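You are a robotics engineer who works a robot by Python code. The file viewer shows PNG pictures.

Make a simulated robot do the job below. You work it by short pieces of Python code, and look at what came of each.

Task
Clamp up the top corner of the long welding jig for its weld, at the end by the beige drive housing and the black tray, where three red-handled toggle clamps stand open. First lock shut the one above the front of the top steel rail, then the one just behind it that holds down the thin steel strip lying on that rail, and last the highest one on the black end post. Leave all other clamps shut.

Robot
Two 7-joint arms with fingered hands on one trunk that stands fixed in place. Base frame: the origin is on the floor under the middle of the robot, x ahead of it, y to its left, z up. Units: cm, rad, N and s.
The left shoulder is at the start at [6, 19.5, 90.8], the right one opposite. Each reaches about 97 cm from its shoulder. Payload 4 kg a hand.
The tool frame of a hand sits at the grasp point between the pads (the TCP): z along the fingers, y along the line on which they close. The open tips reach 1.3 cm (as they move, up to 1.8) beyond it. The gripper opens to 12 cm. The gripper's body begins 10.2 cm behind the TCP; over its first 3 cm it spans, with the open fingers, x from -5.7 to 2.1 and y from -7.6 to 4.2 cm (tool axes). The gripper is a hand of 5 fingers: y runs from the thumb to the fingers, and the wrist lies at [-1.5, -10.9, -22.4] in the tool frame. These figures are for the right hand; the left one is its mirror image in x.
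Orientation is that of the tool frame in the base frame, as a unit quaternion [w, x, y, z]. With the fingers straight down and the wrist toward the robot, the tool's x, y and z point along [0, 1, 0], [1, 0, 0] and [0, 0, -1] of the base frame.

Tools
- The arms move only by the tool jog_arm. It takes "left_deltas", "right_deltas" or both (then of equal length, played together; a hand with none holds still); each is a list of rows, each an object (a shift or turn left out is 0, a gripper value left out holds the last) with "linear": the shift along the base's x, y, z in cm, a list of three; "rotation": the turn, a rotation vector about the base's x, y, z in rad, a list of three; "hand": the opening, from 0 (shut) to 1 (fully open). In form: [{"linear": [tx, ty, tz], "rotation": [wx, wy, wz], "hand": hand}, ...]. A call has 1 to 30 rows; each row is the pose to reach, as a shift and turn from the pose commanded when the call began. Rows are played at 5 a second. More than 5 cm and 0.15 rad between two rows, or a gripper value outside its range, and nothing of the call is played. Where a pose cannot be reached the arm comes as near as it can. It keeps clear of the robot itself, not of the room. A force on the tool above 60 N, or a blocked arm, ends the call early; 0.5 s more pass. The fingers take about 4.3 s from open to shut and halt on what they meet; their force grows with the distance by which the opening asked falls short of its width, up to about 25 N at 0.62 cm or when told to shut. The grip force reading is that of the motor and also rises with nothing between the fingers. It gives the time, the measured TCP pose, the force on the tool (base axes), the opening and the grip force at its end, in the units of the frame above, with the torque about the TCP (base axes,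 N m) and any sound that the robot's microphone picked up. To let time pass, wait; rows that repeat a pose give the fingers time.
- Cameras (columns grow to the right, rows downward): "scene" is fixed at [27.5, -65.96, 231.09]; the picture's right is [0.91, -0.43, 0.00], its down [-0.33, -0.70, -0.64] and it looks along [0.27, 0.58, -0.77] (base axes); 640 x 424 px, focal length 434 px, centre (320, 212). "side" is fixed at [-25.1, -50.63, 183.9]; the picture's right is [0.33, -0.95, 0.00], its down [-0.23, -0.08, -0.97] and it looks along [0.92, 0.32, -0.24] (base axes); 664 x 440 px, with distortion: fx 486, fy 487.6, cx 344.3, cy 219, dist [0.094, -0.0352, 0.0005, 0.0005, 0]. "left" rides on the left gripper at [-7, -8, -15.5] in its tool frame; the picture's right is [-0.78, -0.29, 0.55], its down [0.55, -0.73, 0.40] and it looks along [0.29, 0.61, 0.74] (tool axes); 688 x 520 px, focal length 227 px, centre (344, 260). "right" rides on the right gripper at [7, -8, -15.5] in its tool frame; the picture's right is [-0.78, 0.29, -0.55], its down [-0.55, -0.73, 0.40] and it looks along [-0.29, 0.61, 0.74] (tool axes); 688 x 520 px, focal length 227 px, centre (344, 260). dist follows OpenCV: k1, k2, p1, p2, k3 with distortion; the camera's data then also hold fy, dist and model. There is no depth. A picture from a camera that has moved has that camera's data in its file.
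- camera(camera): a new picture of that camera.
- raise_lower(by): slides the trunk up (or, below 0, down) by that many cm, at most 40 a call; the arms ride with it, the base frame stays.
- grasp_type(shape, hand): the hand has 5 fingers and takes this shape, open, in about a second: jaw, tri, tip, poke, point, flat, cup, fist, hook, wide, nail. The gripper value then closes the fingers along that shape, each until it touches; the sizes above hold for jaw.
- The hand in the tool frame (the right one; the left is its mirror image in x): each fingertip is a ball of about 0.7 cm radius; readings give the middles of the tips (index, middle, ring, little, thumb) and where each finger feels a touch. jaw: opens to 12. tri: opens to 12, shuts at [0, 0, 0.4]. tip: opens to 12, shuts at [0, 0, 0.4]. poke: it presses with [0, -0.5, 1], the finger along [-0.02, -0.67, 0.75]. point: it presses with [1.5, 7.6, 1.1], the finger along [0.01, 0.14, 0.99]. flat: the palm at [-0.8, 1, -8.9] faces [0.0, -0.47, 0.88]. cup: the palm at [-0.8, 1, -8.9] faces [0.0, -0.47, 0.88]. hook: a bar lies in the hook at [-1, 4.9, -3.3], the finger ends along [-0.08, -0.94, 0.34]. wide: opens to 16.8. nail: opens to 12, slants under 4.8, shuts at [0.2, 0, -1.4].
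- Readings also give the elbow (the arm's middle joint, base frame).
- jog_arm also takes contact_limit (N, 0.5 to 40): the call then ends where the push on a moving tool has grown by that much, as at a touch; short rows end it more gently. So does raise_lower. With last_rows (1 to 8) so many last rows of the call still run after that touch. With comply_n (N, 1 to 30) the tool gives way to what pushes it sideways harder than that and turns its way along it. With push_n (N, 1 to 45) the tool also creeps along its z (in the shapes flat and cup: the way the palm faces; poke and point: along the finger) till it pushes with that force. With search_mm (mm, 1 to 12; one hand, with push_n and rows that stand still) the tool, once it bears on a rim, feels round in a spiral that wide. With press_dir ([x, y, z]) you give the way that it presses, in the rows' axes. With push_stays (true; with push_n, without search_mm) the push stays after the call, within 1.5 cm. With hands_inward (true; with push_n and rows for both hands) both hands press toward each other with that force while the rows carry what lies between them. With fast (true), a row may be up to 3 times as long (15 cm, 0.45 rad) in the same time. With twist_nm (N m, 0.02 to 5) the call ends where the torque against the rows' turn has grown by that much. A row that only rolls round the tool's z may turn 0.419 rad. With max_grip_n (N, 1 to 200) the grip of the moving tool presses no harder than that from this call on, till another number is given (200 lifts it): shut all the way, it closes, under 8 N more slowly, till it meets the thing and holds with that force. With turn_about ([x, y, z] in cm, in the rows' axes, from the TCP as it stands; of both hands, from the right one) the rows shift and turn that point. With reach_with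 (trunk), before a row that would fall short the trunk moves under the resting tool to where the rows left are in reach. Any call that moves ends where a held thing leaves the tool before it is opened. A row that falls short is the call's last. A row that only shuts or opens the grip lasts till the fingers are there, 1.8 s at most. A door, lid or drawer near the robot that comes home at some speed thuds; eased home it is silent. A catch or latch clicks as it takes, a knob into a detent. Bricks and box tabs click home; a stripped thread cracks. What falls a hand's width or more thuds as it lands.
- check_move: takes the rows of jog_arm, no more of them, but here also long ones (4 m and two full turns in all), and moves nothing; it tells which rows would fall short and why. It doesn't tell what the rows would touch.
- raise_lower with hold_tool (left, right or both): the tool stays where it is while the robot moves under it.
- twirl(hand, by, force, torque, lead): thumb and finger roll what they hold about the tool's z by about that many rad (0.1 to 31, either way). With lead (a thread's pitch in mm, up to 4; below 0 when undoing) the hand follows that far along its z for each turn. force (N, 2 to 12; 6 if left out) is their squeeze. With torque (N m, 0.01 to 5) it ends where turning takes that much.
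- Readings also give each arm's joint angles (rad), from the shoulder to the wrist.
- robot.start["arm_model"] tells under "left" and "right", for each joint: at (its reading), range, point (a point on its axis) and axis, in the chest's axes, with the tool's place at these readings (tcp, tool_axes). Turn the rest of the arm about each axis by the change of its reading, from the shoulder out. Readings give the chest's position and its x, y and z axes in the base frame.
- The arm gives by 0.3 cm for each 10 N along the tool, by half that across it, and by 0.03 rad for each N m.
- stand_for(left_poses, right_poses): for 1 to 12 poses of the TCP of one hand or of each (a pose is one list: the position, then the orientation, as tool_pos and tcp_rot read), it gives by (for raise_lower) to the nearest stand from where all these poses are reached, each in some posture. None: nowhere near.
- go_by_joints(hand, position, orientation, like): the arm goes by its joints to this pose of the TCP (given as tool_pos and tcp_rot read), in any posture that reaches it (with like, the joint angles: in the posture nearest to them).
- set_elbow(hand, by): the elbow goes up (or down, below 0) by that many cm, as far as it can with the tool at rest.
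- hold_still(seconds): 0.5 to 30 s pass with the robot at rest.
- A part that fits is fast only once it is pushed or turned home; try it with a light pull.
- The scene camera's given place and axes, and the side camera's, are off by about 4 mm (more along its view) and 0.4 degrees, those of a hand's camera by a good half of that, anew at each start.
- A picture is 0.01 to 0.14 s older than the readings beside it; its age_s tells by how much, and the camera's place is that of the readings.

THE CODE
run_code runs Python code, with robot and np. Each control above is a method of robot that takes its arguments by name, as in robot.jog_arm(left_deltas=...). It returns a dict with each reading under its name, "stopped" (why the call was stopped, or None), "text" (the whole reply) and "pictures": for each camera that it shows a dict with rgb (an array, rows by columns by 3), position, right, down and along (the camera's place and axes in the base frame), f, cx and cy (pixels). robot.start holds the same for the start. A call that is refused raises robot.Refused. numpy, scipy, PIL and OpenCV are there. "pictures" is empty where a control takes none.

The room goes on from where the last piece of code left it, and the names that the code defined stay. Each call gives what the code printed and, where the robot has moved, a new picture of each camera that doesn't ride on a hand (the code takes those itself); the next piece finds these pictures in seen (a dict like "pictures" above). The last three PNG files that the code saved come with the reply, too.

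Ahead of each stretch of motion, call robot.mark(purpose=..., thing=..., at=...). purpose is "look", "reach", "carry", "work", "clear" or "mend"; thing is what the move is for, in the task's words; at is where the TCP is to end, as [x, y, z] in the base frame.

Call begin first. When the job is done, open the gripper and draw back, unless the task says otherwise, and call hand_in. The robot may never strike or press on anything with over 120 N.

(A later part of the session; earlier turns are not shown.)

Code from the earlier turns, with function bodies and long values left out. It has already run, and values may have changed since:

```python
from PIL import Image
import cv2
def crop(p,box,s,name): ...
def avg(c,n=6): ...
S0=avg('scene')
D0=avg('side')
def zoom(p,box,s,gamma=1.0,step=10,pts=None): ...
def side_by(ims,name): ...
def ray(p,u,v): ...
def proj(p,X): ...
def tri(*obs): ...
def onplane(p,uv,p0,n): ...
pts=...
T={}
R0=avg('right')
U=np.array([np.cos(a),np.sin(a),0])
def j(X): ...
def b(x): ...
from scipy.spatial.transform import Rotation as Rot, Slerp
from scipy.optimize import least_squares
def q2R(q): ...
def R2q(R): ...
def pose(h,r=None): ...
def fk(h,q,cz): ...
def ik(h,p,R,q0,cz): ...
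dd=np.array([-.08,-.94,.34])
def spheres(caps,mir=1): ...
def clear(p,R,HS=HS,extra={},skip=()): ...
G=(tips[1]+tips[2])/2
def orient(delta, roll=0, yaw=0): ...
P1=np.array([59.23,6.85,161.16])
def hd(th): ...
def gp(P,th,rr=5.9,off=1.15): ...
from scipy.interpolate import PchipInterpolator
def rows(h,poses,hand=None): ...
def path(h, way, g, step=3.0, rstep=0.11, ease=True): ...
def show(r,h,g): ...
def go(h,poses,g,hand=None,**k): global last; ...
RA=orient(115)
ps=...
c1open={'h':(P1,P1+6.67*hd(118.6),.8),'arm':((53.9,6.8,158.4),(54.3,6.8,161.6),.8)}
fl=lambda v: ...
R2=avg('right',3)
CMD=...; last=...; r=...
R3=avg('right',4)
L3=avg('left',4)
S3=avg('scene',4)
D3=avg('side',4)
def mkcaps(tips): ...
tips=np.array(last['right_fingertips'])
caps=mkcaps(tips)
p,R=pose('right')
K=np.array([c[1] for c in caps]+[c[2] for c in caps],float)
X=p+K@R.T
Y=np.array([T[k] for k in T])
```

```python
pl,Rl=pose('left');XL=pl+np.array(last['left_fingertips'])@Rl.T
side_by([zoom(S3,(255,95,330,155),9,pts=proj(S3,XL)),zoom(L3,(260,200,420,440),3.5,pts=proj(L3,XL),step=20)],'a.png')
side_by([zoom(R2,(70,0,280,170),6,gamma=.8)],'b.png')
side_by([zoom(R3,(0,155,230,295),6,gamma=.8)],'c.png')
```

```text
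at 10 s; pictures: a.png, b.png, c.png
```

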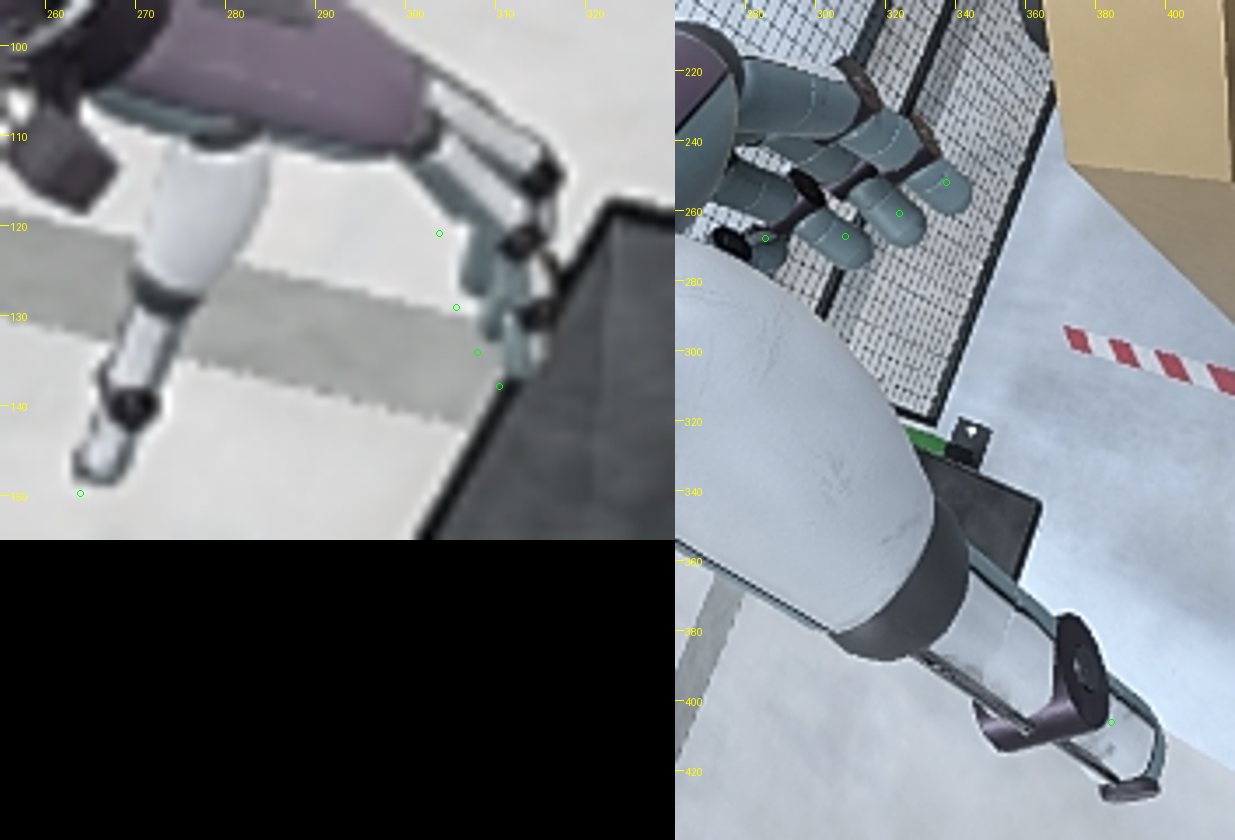

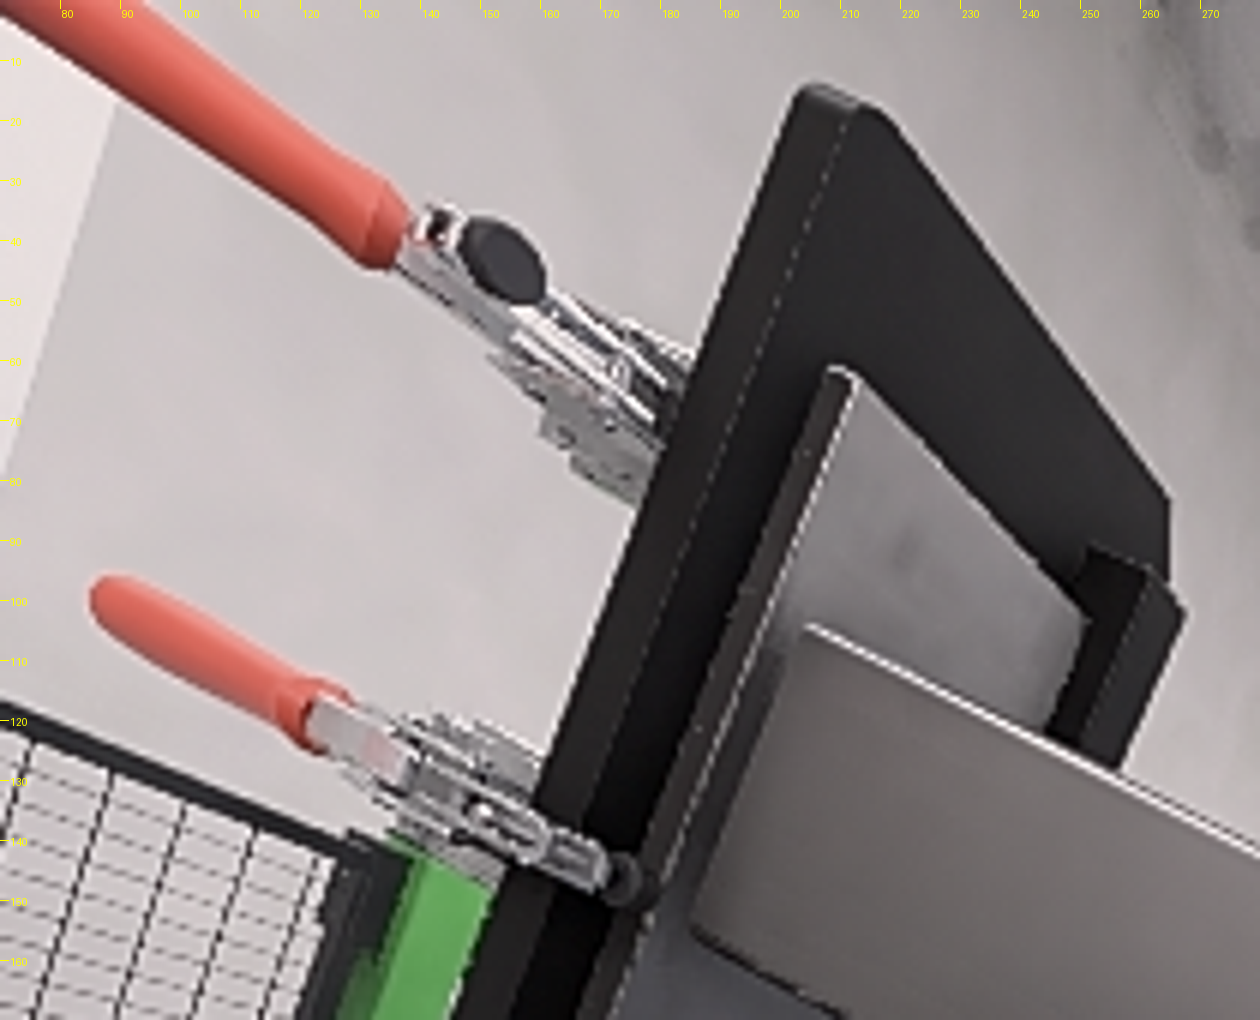

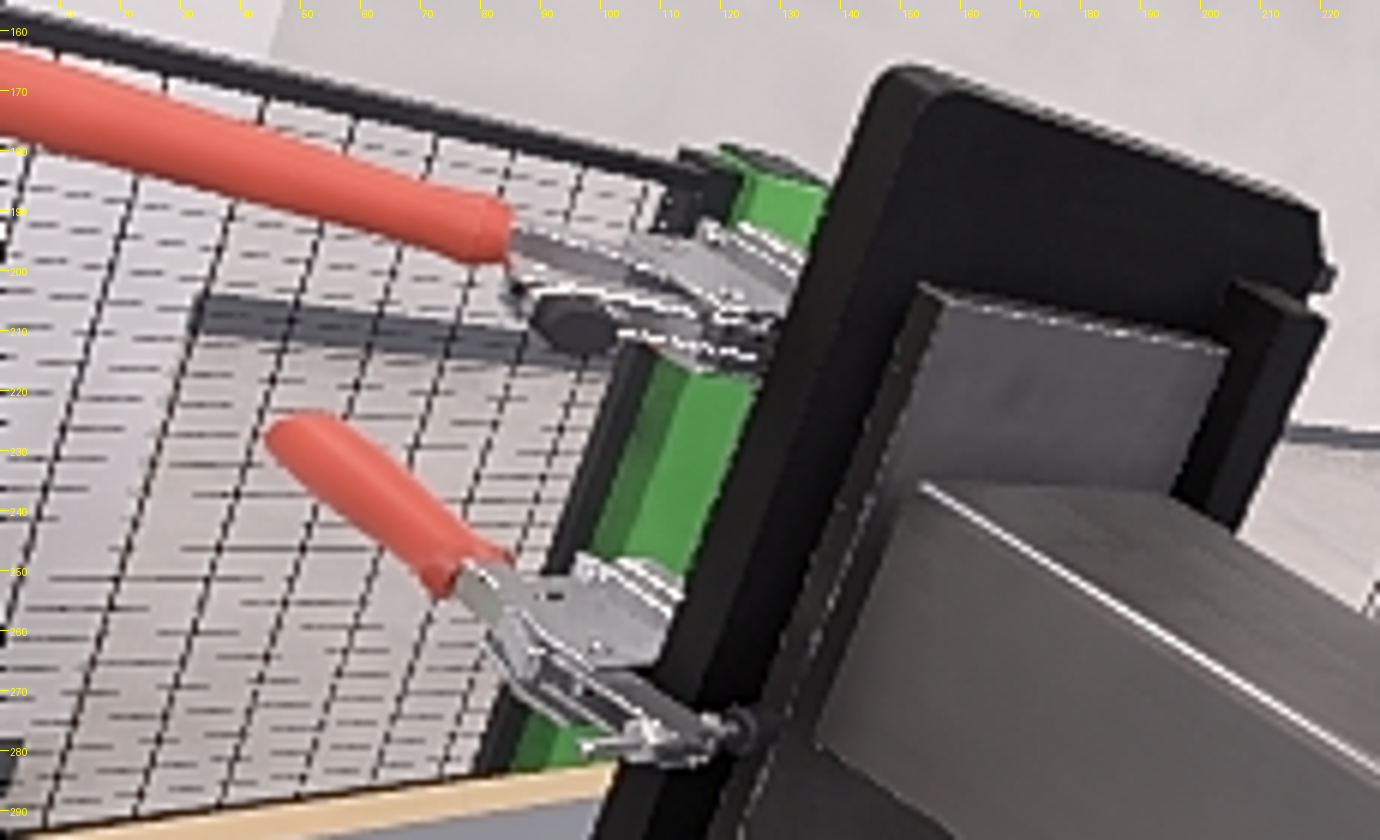

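```python
views={'S':('scene',S0),'D':('side',D0),'R2':('right',R2),'R3':('right',R3),'L3':('left',L3)}
obs=[]
for k,(a_,b_) in pts.items():
    if k in('blkTL',):continue
    obs+=[(k,'D',a_,.7),(k,'S',b_,.7)]
for k,uv in {'1tip':(469.5,119),'1base':(450.8,148.5),'1pad':(438.5,175),'2pad':(443,193.5),'3base':(132,37),'3pad':(153.8,43.5),'plateTL':(212.5,61.7),'railTL':(204.2,104.2),'4tip':(90,100.5),'4base':(121.5,119),'4sp':(149.5,134.8)}.items():obs.append((k,'R2',uv,1))
for k,uv in {'1tip':(368,296.5),'1base':(358,312.5),'1pad':(336.4,352.3),'2tip':(373.5,303.5),'3base':(81,193.3),'3pad':(95.5,208.8),'plateTL':(156.5,203.6),'plateTR':(204.3,213.3),'railTL':(153.3,235.8),'4tip':(51.5,228),'4base':(77,249.5),'4sp':(97.5,279.3),'4hp':(92.5,254.2),'4ap':(99.5,263)}.items():obs.append((k,'R3',uv,1))
for k,uv in {'3tip':(343,94),'3base':(410,14),'4tip':(380,119.5),'4base':(434,108),'4sp':(523.8,101.6),'4hp':(459.8,93.6),'4ap':(489,88.3)}.items():obs.append((k,'L3',uv,2 if k[0]=='3' else 1))
obs+=[('4tip','D',(282,242.3),.7),('4base','D',(290.3,252.5),.7)]
p,R=pose('right');XR=p+tips@R.T
ctl=[(XR[0],'R3',(353,265),1.2),(XR[1],'R3',(365.4,275.6),1.2),(XR[2],'R3',(383,289.2),1.2),(XR[3],'R3',(412.4,303),1.5),
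(XR[4],'S',(264.5,204.5),1),(XR[3],'S',(252.2,274.7),1),(XR[2],'S',(266.2,264.2),1),(XR[2],'D',(327,198),1),(XR[3],'D',(308.8,188),1),(XR[0],'D',(321.2,192.5),1.5),
(XL[4],'S',(266.3,146),1),(XL[3],'S',(312.6,135),1),(XL[2],'S',(310,130.7),1),(XL[1],'S',(308,125.8),1),(XL[0],'L3',(338,254),1.2),(XL[1],'L3',(324.2,263),1.2),(XL[2],'L3',(309.6,269.5),1.2)]
cn=['scene','side','left','right']
def corr(p,c):
    B=np.stack([p['right'],p['down'],p['along']],1);B2=B@Rot.from_rotvec(c[3:]).as_matrix()
    q=dict(p);q.update(position=p['position']+B@c[:3],right=B2[:,0],down=B2[:,1],along=B2[:,2]);return q
def BA():
    names=sorted({o[0] for o in obs});vn=[v for v in views if v not in 'SD']
    X0=np.array([tri(*[(views[o[1]][1],o[2]) for o in obs if o[0]==n])[0] for n in names])
    sg=np.array([[.4,.4,.7,.007,.007,.007]]*2+[[.25,.25,.35,.004,.004,.004]]*2);sv=np.array([.06]*3+[.002]*3)
    nv=len(vn)
    def f(x):
        C=x[:24].reshape(4,6);V=x[24:24+6*nv].reshape(-1,6);X=x[24+6*nv:].reshape(-1,3)
        cv={v:corr(p,C[cn.index(c)]*sg[cn.index(c)]+(V[vn.index(v)]*sv if v in vn else 0)) for v,(c,p) in views.items()}
        return np.concatenate([(proj(cv[v],X[names.index(n)])[0]-uv)/s for n,v,uv,s in obs]+[(proj(cv[v],Y)[0]-uv)/s for Y,v,uv,s in ctl]+[x[:24+6*nv]])
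    s=least_squares(f,np.r_[np.zeros(24+6*nv),X0.ravel()],loss='soft_l1',f_scale=1.5)
    print('rms',np.sqrt(np.mean(s.fun**2)),'max',abs(s.fun).max());print(s.x[:24+6*nv].reshape(-1,6))
    return dict(zip(cn,s.x[:24].reshape(4,6)*sg)),dict(zip(names,s.x[24+6*nv:].reshape(-1,3)))
CC,TT=BA()
for k in TT:print(k,j(TT[k]),j(TT[k]-T[k]) if k in T else '')
```

```text
rms 2.046146196313756 max 17.87580278734181
[[-0.27  1.14  1.26 -0.52 -0.98  0.76]
 [ 0.12  0.41  0.32 -0.06  0.13  0.29]
 [-0.21 -0.71  0.57 -0.13 -0.17 -0.19]
 [-0.16 -0.21  0.38  0.45 -0.6   0.07]
 [-0.31 -0.11  0.36  0.14 -0.1   0.45]
 [ 0.27  0.06 -0.3   0.08 -0.18 -0.41]
 [-0.05 -0.16  0.09 -0.07 -0.09 -0.1 ]]
1armpiv [ 58.19   5.09 158.84] [-0.54 -0.9   0.17]
1base [ 57.38   5.96 163.6 ] [-0.55 -0.93  0.2 ]
1hpiv [ 58.7    5.15 161.28] [-0.53 -0.88  0.12]
1pad [ 53.39   5.89 158.61] [-0.47 -0.83  0.15]
1spindle [ 53.91   5.67 161.71] [-0.44 -0.9   0.1 ]
1tip [ 55.6    5.96 166.98] [-0.44 -0.87 -0.04]
2base [ 76.9    2.33 158.65] [-0.89 -0.89  0.14]
2basecorner [ 71.51   1.08 156.27] [-0.8  -0.86  0.19]
2basecorner2 [ 76.11   1.05 156.2 ] [-0.89 -0.87  0.19]
2hpiv [ 74.77   1.48 157.49] [-0.85 -0.87  0.17]
2pad [ 72.07   2.51 162.62] [-0.76 -0.86  0.06]
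2spindle [ 75.33   2.49 161.75] [-0.83 -0.87  0.08]
2tip [ 80.65   2.55 160.32] [-0.9  -0.82  0.04]
3base [ 54.14  55.69 157.94] [-0.42 -2.14  0.22]
3pad [ 52.63  49.51 157.88] [-0.41 -2.06  0.26]
3tip [ 46.64  60.58 157.89] [-0.34 -2.33  0.25]
4ap [ 56.47  50.61 147.19] 
4base [ 57.26  57.35 146.13] 
4hp [ 57.37  53.93 147.05] 
4sp [ 54.36  47.13 146.1 ] 
4tip [ 58.11  66.25 146.25] 
barfrontTop [ 59.96   4.65 162.2 ] [-0.55 -0.87  0.1 ]
blkTR [ 78.33   5.03 165.32] [-0.87 -0.91  0.02]
plateTL [ 59.15  47.03 161.38] [-0.59 -2.27  0.38]
plateTR [ 70.    46.88 161.28] [-0.84 -2.13  0.18]
railTL [ 60.52  46.71 155.03] [-0.66 -1.67  0.17]
railTR [ 69.63  46.27 155.28] [-0.86 -2.02  0.29]
at 10 s; pictures: none, as the robot has not moved
```

```python
cv={v:corr(p,CC[c]) for v,(c,p) in views.items()}
for n,v,uv,s in obs:
    e=proj(cv[v],TT[n])[0]-uv
    if abs(e).max()>1:print(n,v,e)
for Y,v,uv,s in ctl:print(v,proj(cv[v],Y)[0]-uv)
```

```text
plateTR S [0.36 1.1 ]
1base R2 [-0.52  1.4 ]
4tip R2 [ 1.09 -0.43]
1pad R3 [ 1.37 -0.11]
2tip R3 [1.32 0.06]
3tip L3 [-1.01 -0.51]
R3 [ 0.79 -0.03]
R3 [-1.04 -0.49]
R3 [0.61 0.29]
R3 [-1.38  1.08]
S [-0.17  1.52]
S [ 1.02 -0.74]
S [-0.31  0.31]
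D [-0.64 -1.3 ]
D [17.6  10.81]
D [-12.19  -4.67]
S [0.28 0.34]
S [ -6.03 -17.88]
S [-1.44 -5.34]
S [2.88 4.56]
L3 [ 0.17 -0.3 ]
L3 [ 0.46 -0.29]
L3 [-0.55 -0.19]
at 10 s; pictures: none, as the robot has not moved
```

```python
ctl=[(XR[0],'R3',(353,265),1.2),(XR[1],'R3',(365.4,275.6),1.2),(XR[2],'R3',(383,289.2),1.2),(XR[3],'R3',(412.4,303),1.5),
(XR[4],'S',(264.5,204.5),1),(XR[3],'S',(252.2,274.7),1),(XR[2],'S',(266.2,264.2),1),(XR[3],'D',(327,198),1),(XR[0],'D',(308.8,188),1),(XR[1],'D',(321.2,192.5),1.5),
(XL[4],'S',(266.3,146),1),(XL[0],'S',(312.6,135),1),(XL[1],'S',(310,130.7),1),(XL[2],'S',(308,125.8),1),(XL[0],'L3',(338,254),1.2),(XL[1],'L3',(324.2,263),1.2),(XL[2],'L3',(309.6,269.5),1.2)]
CC,TT=BA()
for k in TT:print(k,j(TT[k]))
```

```text
rms 0.47492847223229423 max 1.529036371899764
[[-0.62  1.21  1.32 -0.48 -0.66  1.02]
 [-0.24  0.45  0.37 -0.09  0.41  0.32]
 [-0.22 -0.71  0.59 -0.11 -0.17 -0.21]
 [-0.23 -0.23  0.45  0.25 -0.43 -0.02]
 [-0.31 -0.06  0.35  0.05 -0.05  0.32]
 [ 0.25  0.01 -0.27  0.07 -0.15 -0.33]
 [-0.05 -0.15  0.09 -0.05 -0.08 -0.11]]
1armpiv [ 58.19   5.09 158.81]
1base [ 57.38   5.96 163.57]
1hpiv [ 58.69   5.15 161.25]
1pad [ 53.4    5.89 158.59]
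1spindle [ 53.91   5.68 161.68]
1tip [ 55.6    5.95 166.95]
2base [ 76.88   2.29 158.63]
2basecorner [ 71.49   1.05 156.24]
2basecorner2 [ 76.09   1.01 156.18]
2hpiv [ 74.75   1.44 157.47]
2pad [ 72.06   2.48 162.59]
2spindle [ 75.31   2.44 161.72]
2tip [ 80.64   2.5  160.3 ]
3base [ 54.26  55.75 157.89]
3pad [ 52.73  49.57 157.83]
3tip [ 46.78  60.69 157.82]
4ap [ 56.56  50.63 147.13]
4base [ 57.37  57.4  146.06]
4hp [ 57.47  53.97 146.98]
4sp [ 54.44  47.14 146.04]
4tip [ 58.25  66.35 146.16]
barfrontTop [ 59.96   4.64 162.17]
blkTR [ 78.32   4.98 165.29]
plateTL [ 59.25  47.06 161.33]
plateTR [ 70.11  46.9  161.22]
railTL [ 60.63  46.74 154.98]
railTR [ 69.74  46.29 155.22]
at 10 s; pictures: none, as the robot has not moved
```

```python
P1=np.array([58.69,5.93,161.25]);P2=np.array([74.75,2.42,157.47])
boxes={'rail':((60.2,-100,145),(70.2,47.5,155.5)),'block':((69.8,4.95,130),(78.5,7.1,165.4)),'bar':((59.8,4.6,157.5),(71.5,7.4,162.4)),'c1base':((57.5,4.8,157.9),(60,7.1,162.1)),
 'c2base':((70.7,.4,154),(76.7,5.1,156.3)),'c2body':((71.5,1.4,156),(76,3.4,158.1)),'post':((58.8,47,60),(72.5,50.5,166)),'rail2':((60.2,-100,98),(70.2,49,112))}
HS=spheres(caps)
G=(tips[1]+tips[2])/2;ln=tips[1]-tips[2];ln/=np.linalg.norm(ln)
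e3=dd-(dd@ln)*ln;e3/=np.linalg.norm(e3);Ft=np.stack([np.cross(ln,e3),ln,e3],1)
def gp(P,th,rr=5.7,off=1.0):return P+rr*hd(th)-off*hd(th+90)
RA=orient(115)
ps=path('right',[((54,5.93,170.2),RA),((57.6,5.93,169.2),RA),(gp(P1,111),RA)],G,step=2)
c1open={'h':(P1,P1+6.5*hd(118.5),.8),'arm':((53.4,5.9,158.6),(53.9,5.9,161.7),.8)}
cl=[clear(*p,HS=HS,extra=c1open)[0] for p in ps];print(cl)
def look(h,focus,name='a.png',n=3,half=(45,45,70),s=(6,6,3.85),marks=None):
    out=[];ims=[]
    p,R=pose(h);X=p+np.array(last[h+'_fingertips'])@R.T
    if marks is not None:X=np.vstack([X,b(marks)])
    for c,hf,ss in zip(('side','scene',h),half,s):
        q=corr(avg(c,n),CC[c]);out.append(q);u,v=proj(q,b(focus))[0].astype(int)
        ims.append(zoom(q,(u-hf,v-hf,u+hf,v+hf),ss,gamma=.8,step=20,pts=proj(q,X)))
    side_by(ims,name);return out
if min(c[0] for c in cl)>.2:
    r=go('right',ps,G)
    V4=look('right',(56,6,165),marks=[P1+6.5*hd(118.5),P1+6.5*hd(180)])
```

```text
[(9.36, 'h', 'ring2'), (8.13, 'h', 'ring3'), (6.61, 'h', 'ring3'), (4.98, 'h', 'ring3'), (3.42, 'h', 'ring3'), (2.18, 'h', 'middle3'), (1.63, 'h', 'ring3'), (1.7, 'h', 'ring3'), (1.05, 'h', 'ring3'), (0.51, 'h', 'ring3')]
stopped None | g [ 57.54   5.85 167.17] F [ 0.21  0.35 -0.3 ] T [-0.03, -0.03, 0.02] elbow [ 23.99 -27.78 146.61] chest [0.09, -0.04, 116.87]
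   clock: 12.9
   right_opening: 4.01
   right_finger_force: 0.0
   right_fingertips: [[0.73, 3.8, -1.6], [-0.91, 4.13, -0.9], [-2.82, 3.5, -1.56], [-4.57, 2.49, -3.28], [5.51, 6.72, -4.64]]
   right_joint angles: [-0.628, -0.408, 0.054, 1.613, -1.279, 1.127, 0.834]
   right joints allow a turn about the tool's z of: [1.396, -1.396]
   trunk travel left (down, up): [-59.0, 0.0]
at 13 s; pictures: scene, side, a.png
```

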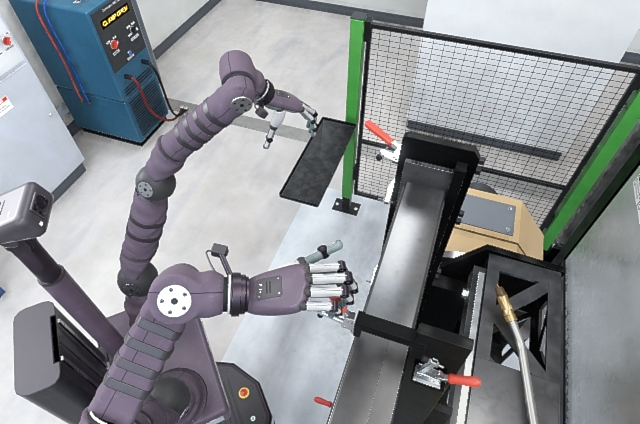

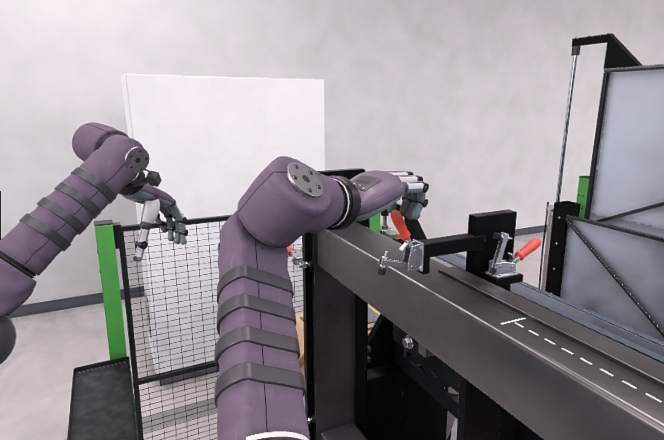

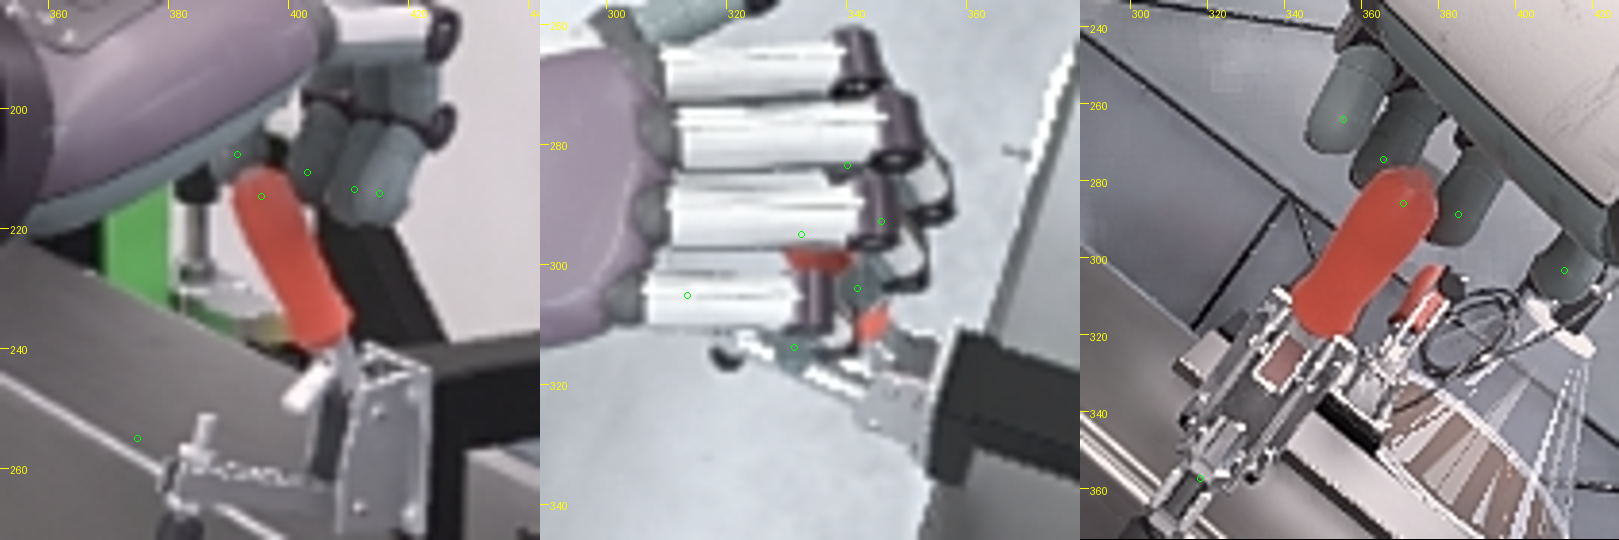

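```python
robot.mark(purpose="work",thing="toggle clamp above the front of the top steel rail",at=fl(b(gp(P1,182))-RA@G))
ps=[(b(gp(P1,th,5.5))-RA@G,RA) for th in np.arange(116,166.1,5)]
r=go('right',ps,G,contact_limit=25)
V5=look('right',(55,6,162),marks=[P1+6.5*hd(166),P1+6.5*hd(180)])
```

```text
stopped None | g [ 53.45   5.76 163.77] F [-0.07 -0.07  1.2 ] T [-0.05, -0.03, 0.01] elbow [ 22.75 -30.67 144.69] chest [0.07, -0.04, 116.87]
   clock: 16.2
   right_opening: 3.98
   right_finger_force: 0.0
   right_fingertips: [[0.73, 3.8, -1.6], [-0.91, 4.13, -0.9], [-2.82, 3.5, -1.56], [-4.57, 2.49, -3.28], [5.51, 6.72, -4.64]]
   right_touch: [-, [-1.45, 3.57, -0.16], [-2.4, 3.17, -0.78], -, -]
   right_joint angles: [-0.609, -0.51, 0.129, 1.812, -1.306, 1.154, 0.955]
   right joints allow a turn about the tool's z of: [1.396, -2.094]
   trunk travel left (down, up): [-59.0, 0.0]
at 16 s; pictures: scene, side, a.png
```

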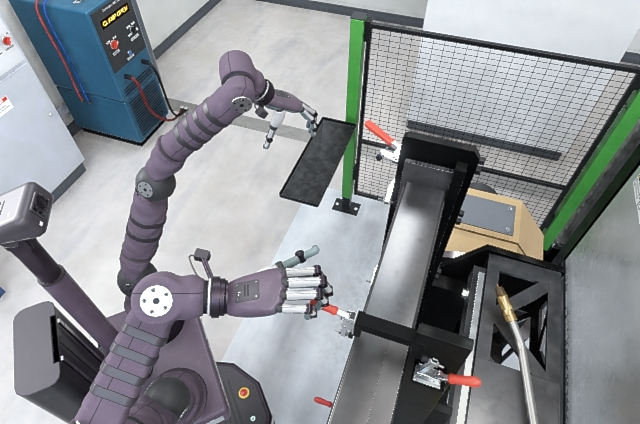

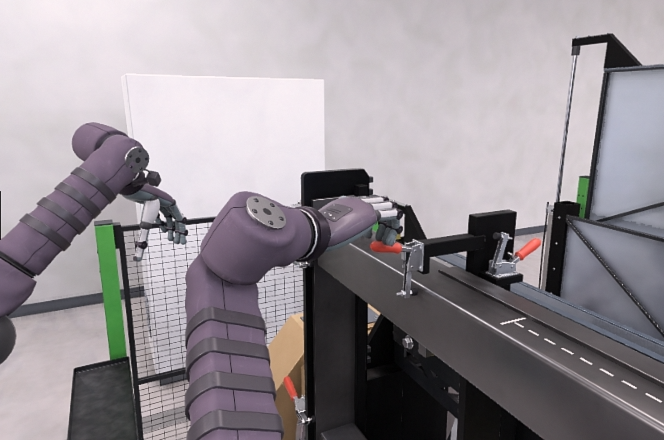

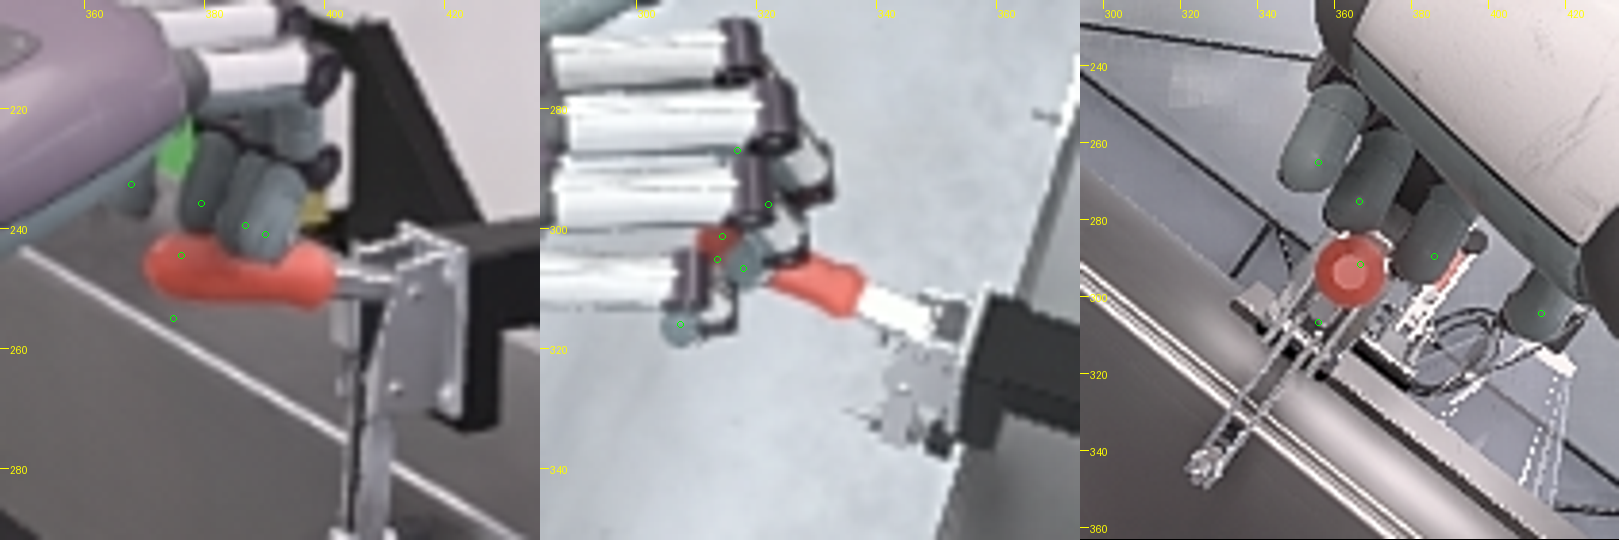

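```python
ps=[(b(gp(P1,th,5.55)+[0,.12,0])-RA@G,RA) for th in (169,172,175,178,181,183)]
r=go('right',ps,G,contact_limit=30)
V6=look('right',(55,6,160),marks=[P1+6.5*hd(166),P1+6.5*hd(180)])
```

```text
stopped None | g [ 52.92   5.86 162.69] F [ 2.62 -0.49 11.  ] T [-0.22, -0.1, -0.02] elbow [ 22.3  -31.53 144.28] chest [0.04, 0.02, 116.75]
   clock: 18.1
   right_opening: 4.0
   right_finger_force: 0.1
   right_fingertips: [[0.73, 3.8, -1.6], [-0.98, 4.28, -0.84], [-2.78, 3.92, -1.6], [-4.57, 2.49, -3.28], [5.51, 6.72, -4.64]]
   right_touch: [-, [-1.31, 3.96, -0.21], [-2.43, 3.57, -0.79], -, -]
   right_joint angles: [-0.6, -0.541, 0.133, 1.874, -1.323, 1.133, 0.99]
   right joints allow a turn about the tool's z of: [1.396, -2.094]
   trunk travel left (down, up): [-59.0, 0.0]
at 18 s; pictures: scene, side, a.png
```

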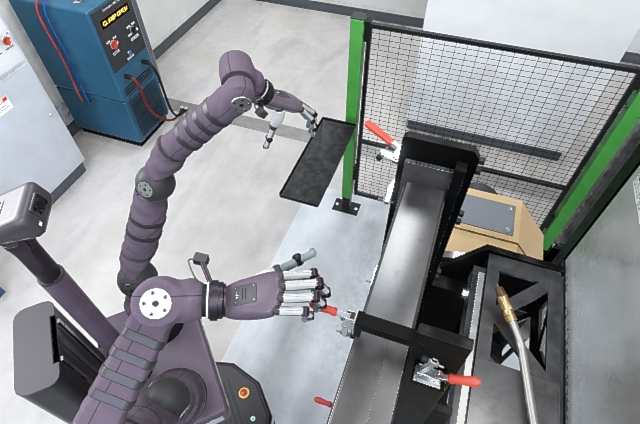

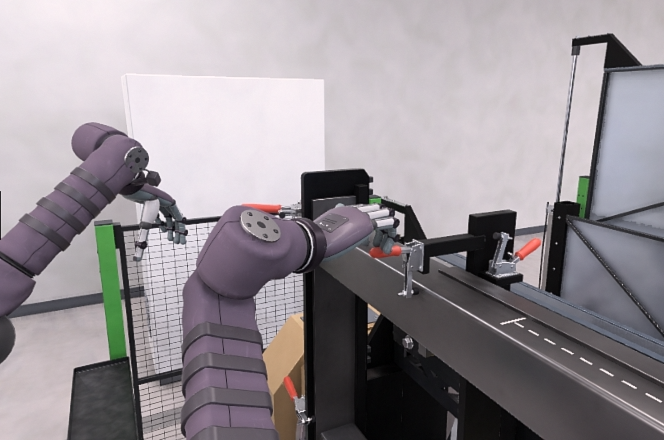

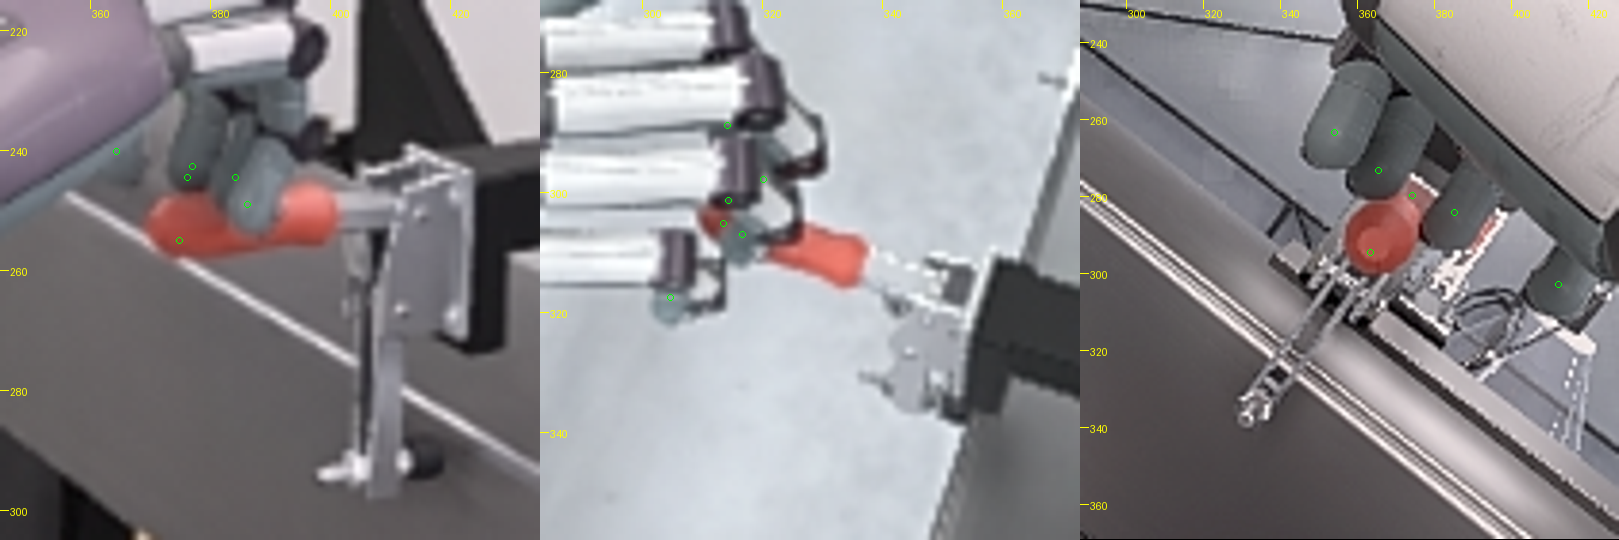

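```python
g0=gp(P1,183,5.55)+[0,.12,0]
ps=[(b(g0+[0,0,-dz])-RA@G,RA) for dz in (.3,.6,.9)]
r=go('right',ps,G,contact_limit=25)
V7=look('right',(55,6,160),marks=[P1+6.5*hd(166),P1+6.5*hd(180)])
```

```text
stopped None | g [ 52.69   5.93 162.09] F [ 1.98 -1.27 18.5 ] T [-0.41, -0.29, 0.01] elbow [ 22.09 -32.26 143.71] chest [-0.0, 0.05, 116.76]
   clock: 19.3
   right_opening: 3.97
   right_finger_force: 0.0
   right_fingertips: [[0.73, 3.8, -1.6], [-0.86, 4.68, -0.82], [-2.83, 3.18, -1.73], [-4.57, 2.49, -3.28], [5.51, 6.72, -4.64]]
   right_touch: [-, [-1.28, 4.27, -0.2], [-2.54, 3.61, -1.12], -, -]
   right_joint angles: [-0.597, -0.559, 0.131, 1.908, -1.335, 1.115, 1.005]
   right joints allow a turn about the tool's z of: [1.571, -2.269]
   trunk travel left (down, up): [-59.0, 0.0]
at 19 s; pictures: scene, side, a.png
```

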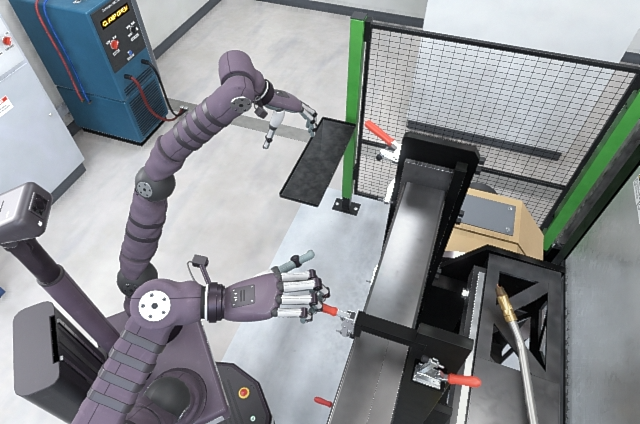

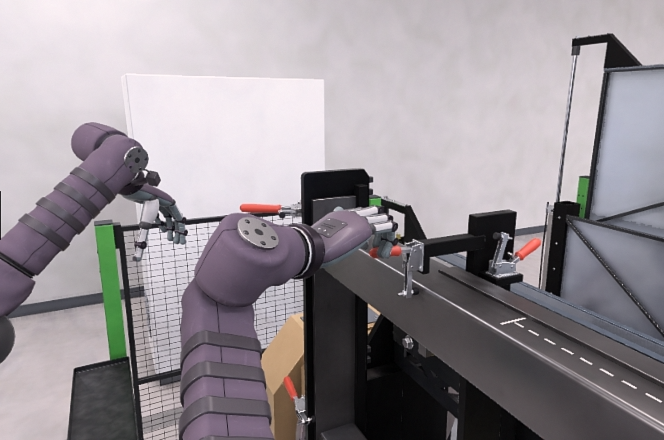

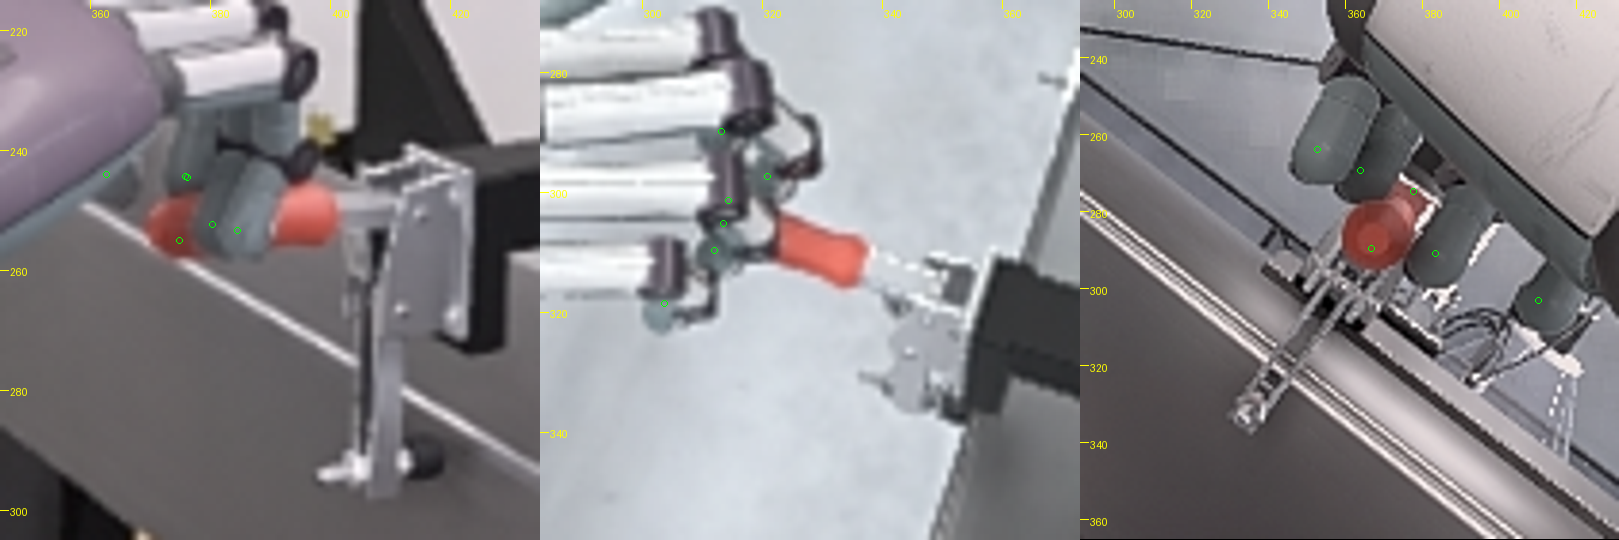

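```python
print(r['text'])
def redmask(p,box):
    a=p['rgb'].astype(float);m=np.clip(((a[...,0]-(a[...,1]+a[...,2])/2)-30)/30,0,1);o=np.zeros_like(m);o[box[1]:box[3],box[0]:box[2]]=m[box[1]:box[3],box[0]:box[2]];return o
for V in (V5,V6,V7):
    m=redmask(V[0],(365,235,405,265))
    for x in (372,374,376,393,396,398):
        y=(m[:,x]*(np.arange(440)+.5)).sum()/max(m[:,x].sum(),1e-6);print(x,round(y,2),round(m[:,x].sum(),1),j(onplane(V[0],(x+.5,y),b(P1),U)),end=' | ')
    print()
side_by([zoom(V6[0],(365,232,435,305),10),zoom(R2,(235,425,300,520),8),zoom(S0,(305,385,340,420),8)],'a.png')
```

```text
clock: 19.3
left_tool_pos: [57.7, 19.49, 152.41]
left_tcp_rot: [-0.001, 0.707, 0.707, -0.001]
left_ft_force: [-0.4, 0.2, 0.9]
left_torque: [-0.03, -0.02, 0.01]
left_opening: 11.97
left_finger_force: 0.2
left_shape: jaw
left_fingertips: [[-0.62, 6.71, 0.53], [1.09, 6.74, 0.48], [2.76, 6.8, -0.02], [4.21, 6.9, -1.8], [0.06, -6.69, 0.33]]
left_joint angles: [-0.407, 0.403, 0.29, 0.66, -0.737, 1.653, 0.302]
left_elbow: [21.39, 22.45, 148.65]
right_tool_pos: [40.29, -30.56, 158.64]
right_tcp_rot: [0.293, 0.762, 0.532, 0.226]
right_ft_force: [0.5, -2.3, 18.5]
right_torque: [-0.41, -0.29, 0.01]
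right_opening: 3.97
right_finger_force: 0.0
right_shape: hook
right_fingertips: [[0.73, 3.8, -1.6], [-0.86, 4.68, -0.82], [-2.83, 3.18, -1.73], [-4.57, 2.49, -3.28], [5.51, 6.72, -4.64]]
right_touch: [-, [-1.28, 4.27, -0.2], [-2.54, 3.61, -1.12], -, -]
right_joint angles: [-0.597, -0.559, 0.131, 1.908, -1.335, 1.115, 1.005]
right_elbow: [-7.19, -38.43, 143.71]
right joints allow a turn about the tool's z of: [1.571, -2.269]
trunk travel left (down, up): [-59.0, 0.0]
chest position: [-0.0, 0.05, 116.76]
chest axes: [[1.0, 0.0, -0.0001], [0.0, 1.0, 0.0002], [0.0001, -0.0002, 1.0]]
372 246.22 8.7 [ 51.76   5.93 162.67] | 374 246.36 10.4 [ 52.1    5.93 162.6 ] | 376 246.6 10.8 [ 52.44   5.93 162.52] | 393 248.61 8.4 [ 55.37   5.93 161.8 ] | 396 247.98 11.2 [ 55.9    5.93 161.83] | 398 247.59 11.5 [ 56.25   5.93 161.84] | 
372 252.66 9.2 [ 51.77   5.93 161.68] | 374 252.79 10.2 [ 52.11   5.93 161.61] | 376 252.77 10.5 [ 52.45   5.93 161.57] | 393 251.0 10.0 [ 55.38   5.93 161.43] | 396 250.52 11.0 [ 55.91   5.93 161.43] | 398 250.77 10.2 [ 56.26   5.93 161.34] | 
372 252.74 8.2 [ 51.77   5.93 161.67] | 374 252.9 9.3 [ 52.11   5.93 161.6 ] | 376 252.54 5.5 [ 52.45   5.93 161.6 ] | 393 251.02 9.9 [ 55.38   5.93 161.42] | 396 250.52 11.0 [ 55.91   5.93 161.43] | 398 250.24 10.6 [ 56.26   5.93 161.42] |
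at 19 s; pictures: a.png
```

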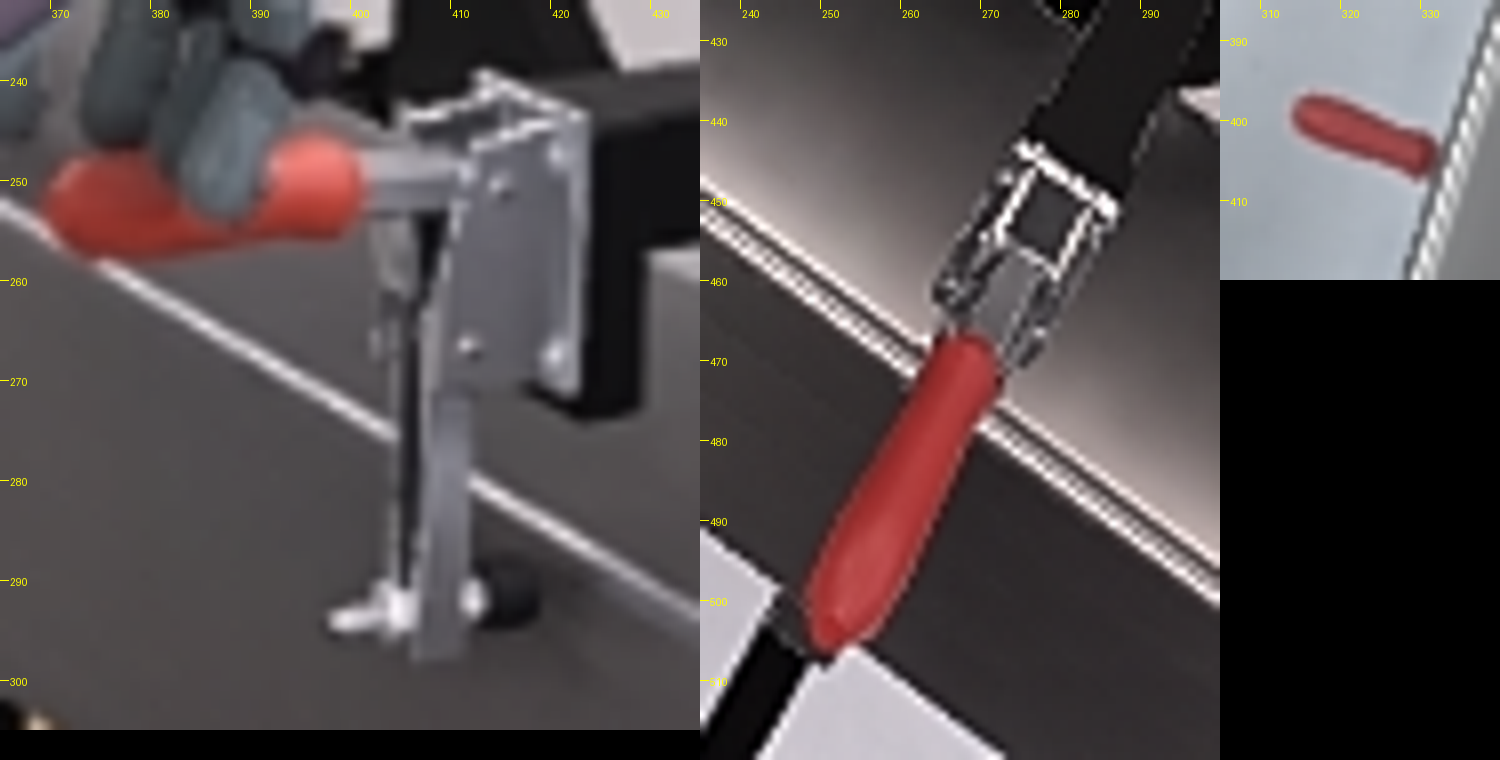

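```python
def rays(p,box):
    uu,vv=np.meshgrid(np.arange(box[0],box[2])+.5,np.arange(box[1],box[3])+.5)
    fx=p['f'];fy=p.get('fy',fx);K=np.array([[fx,0,p['cx']],[0,fy,p['cy']],[0,0,1.]])
    xy=cv2.undistortPoints(np.stack([uu,vv],-1).reshape(-1,1,2),K,np.array(p.get('dist',np.zeros(5)))).reshape(-1,2)
    d=p['along']+xy[:,:1]*p['right']+xy[:,1:]*p['down'];return j(p['position']),j(d/np.linalg.norm(d,axis=1)[:,None])
def rm(p,box):
    a=p['rgb'][box[1]:box[3],box[0]:box[2]].astype(float);c=a[...,0]-(a[...,1]+a[...,2])/2
    mx=cv2.dilate(c,np.ones((5,5)));return np.clip((c-8)/np.maximum(mx*.93-8,60),0,1).ravel()
def sil(o,d,A,ax,prof,px):
    L=prof[0];S=np.array([0,.15,.45,.9,L-1.5,L-.7,L-.25,L]);Rr=np.array(prof[1:])
    s=np.unique(np.r_[S,np.linspace(0,L,20)]);rr=np.interp(s,S,Rr)
    e1=np.cross(ax,[0,1,0.]);e1/=np.linalg.norm(e1);e2=np.cross(ax,e1)
    c=A+ax*L/2-o;t0=d@c;t=t0[:,None]+np.linspace(-3,3,81)[None]
    X=o+t[...,None]*d[:,None]-A;sa=X@ax;rho=np.sqrt(np.maximum((X*X).sum(-1)-sa*sa,0))
    sd=np.maximum(rho-np.interp(sa,S,Rr),np.maximum(-sa,sa-L)).min(1)
    return 1/(1+np.exp(np.clip(sd/(.3*px*np.linalg.norm(c)),-30,30)))
cv={v:corr(p,CC[c]) for v,(c,p) in views.items()};cv['R0']=corr(R0,CC['right'])
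def prep(lst):return [(rays(p,bx),rm(p,bx),1/p['f']) for p,bx in lst]
A1=prep([(cv['D'],(387,205,414,244)),(cv['S'],(324,286,351,317)),(cv['R2'],(441,107,480,158)),(cv['R3'],(349,287,368,320))])
def f1(x):
    out=[]
    for i,((o,d),m,px) in enumerate(A1):
        out.append(sil(o+x[13+3*i:16+3*i],d,x[:3],hd(x[3]),x[4:13],px)-m)
    return np.concatenate(out+[x[13:]*3])
x0=np.r_[57.55,5.93,163.3,118.5,4.9,.6,.8,.78,.62,.78,.75,.58,.3,np.zeros(12)]
s1=least_squares(f1,x0,diff_step=None,max_nfev=25);print(s1.x,s1.cost)
prof=s1.x[4:13]
def fit(A_,x0):
    def f(x):return np.concatenate([sil(o+x[4+3*i:7+3*i],d,x[:3],hd(x[3]),prof,px)-m for i,((o,d),m,px) in enumerate(A_)]+[x[4:]*3])
    s=least_squares(f,np.r_[x0,np.zeros(3*len(A_))],max_nfev=30);print(s.x,s.cost);return s.x
Xb=j(tri((cv['R2'],(267.8,471)),(cv['S'],(330.5,404.5)))[0]);print(Xb,j(tri((cv['R2'],(253,499)),(cv['S'],(317,399.5)))[0]))
fit(prep([(cv['R2'],(244,462,277,511)),(cv['S'],(310,393,336,411))]),np.r_[Xb,179])
fit(prep([(cv['D'],(511,233,545,264)),(cv['S'],(446,369,485,391))]),np.r_[76.6,2.4,158.5,27])
```

```text
[ 57.57   5.95 163.34 117.81   4.88   0.74   0.66   0.8    0.65   0.82   0.8    0.55   0.34   0.04   0.01   0.04   0.02  -0.01  -0.03  -0.1    0.03  -0.04
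   0.03  -0.03   0.02] 15.881000513344189
[ 55.96   5.86 107.33] [ 52.06   5.92 106.97]
[ 56.23   5.84 107.08 180.18  -0.     0.02  -0.03   0.    -0.02   0.03] 4.3706319221863
[ 76.93   2.38 158.55  27.4   -0.05  -0.04   0.01   0.05   0.04  -0.01] 6.216240087916149
at 19 s; pictures: none, as the robot has not moved
```

```python
def tipsj(h):
    p,R=pose(h);return j(p+np.array(last[h+'_fingertips'])@R.T)
print(tipsj('right'))
p,R=pose('right');print(j(p+np.array([[-1.28,4.27,-.2],[-2.54,3.61,-1.12],[-.7,3.9,-7.9]])@R.T))
print(j(CMD['right'][0]+CMD['right'][1]@G), j(Rot.from_matrix(R@RA.T).as_rotvec())*57.3)
A_=prep([(cv['R2'],(244,462,277,511)),(cv['S'],(310,393,336,411))])
for th in (174,177,180,183):
    def f(x):return np.concatenate([sil(o+x[3+3*i:6+3*i],d,x[:3],hd(th),prof,px)-m for i,((o,d),m,px) in enumerate(A_)]+[x[3:]*3])
    s=least_squares(f,np.r_[56.23,5.84,107.08,np.zeros(6)],max_nfev=20);print(th,s.x[:3],s.cost)
```

```text
[[ 51.34   8.15 162.43]
 [ 53.08   7.22 162.42]
 [ 52.38   4.71 161.99]
 [ 51.73   2.45 162.58]
 [ 49.36  12.34 166.8 ]]
[[ 53.37   6.92 161.68]
 [ 52.91   5.29 161.85]
 [ 48.18   4.88 167.03]]
[ 53.1    6.05 161.06] [ 0.42 -1.74  0.08]
174 [ 56.05   5.8  107.2 ] 6.4697389978933755
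177 [ 56.14   5.82 107.14] 4.9681781772643525
180 [ 56.24   5.84 107.06] 4.370749484962635
183 [ 56.3    5.86 106.98] 4.597887609604495
at 19 s; pictures: none, as the robot has not moved
```

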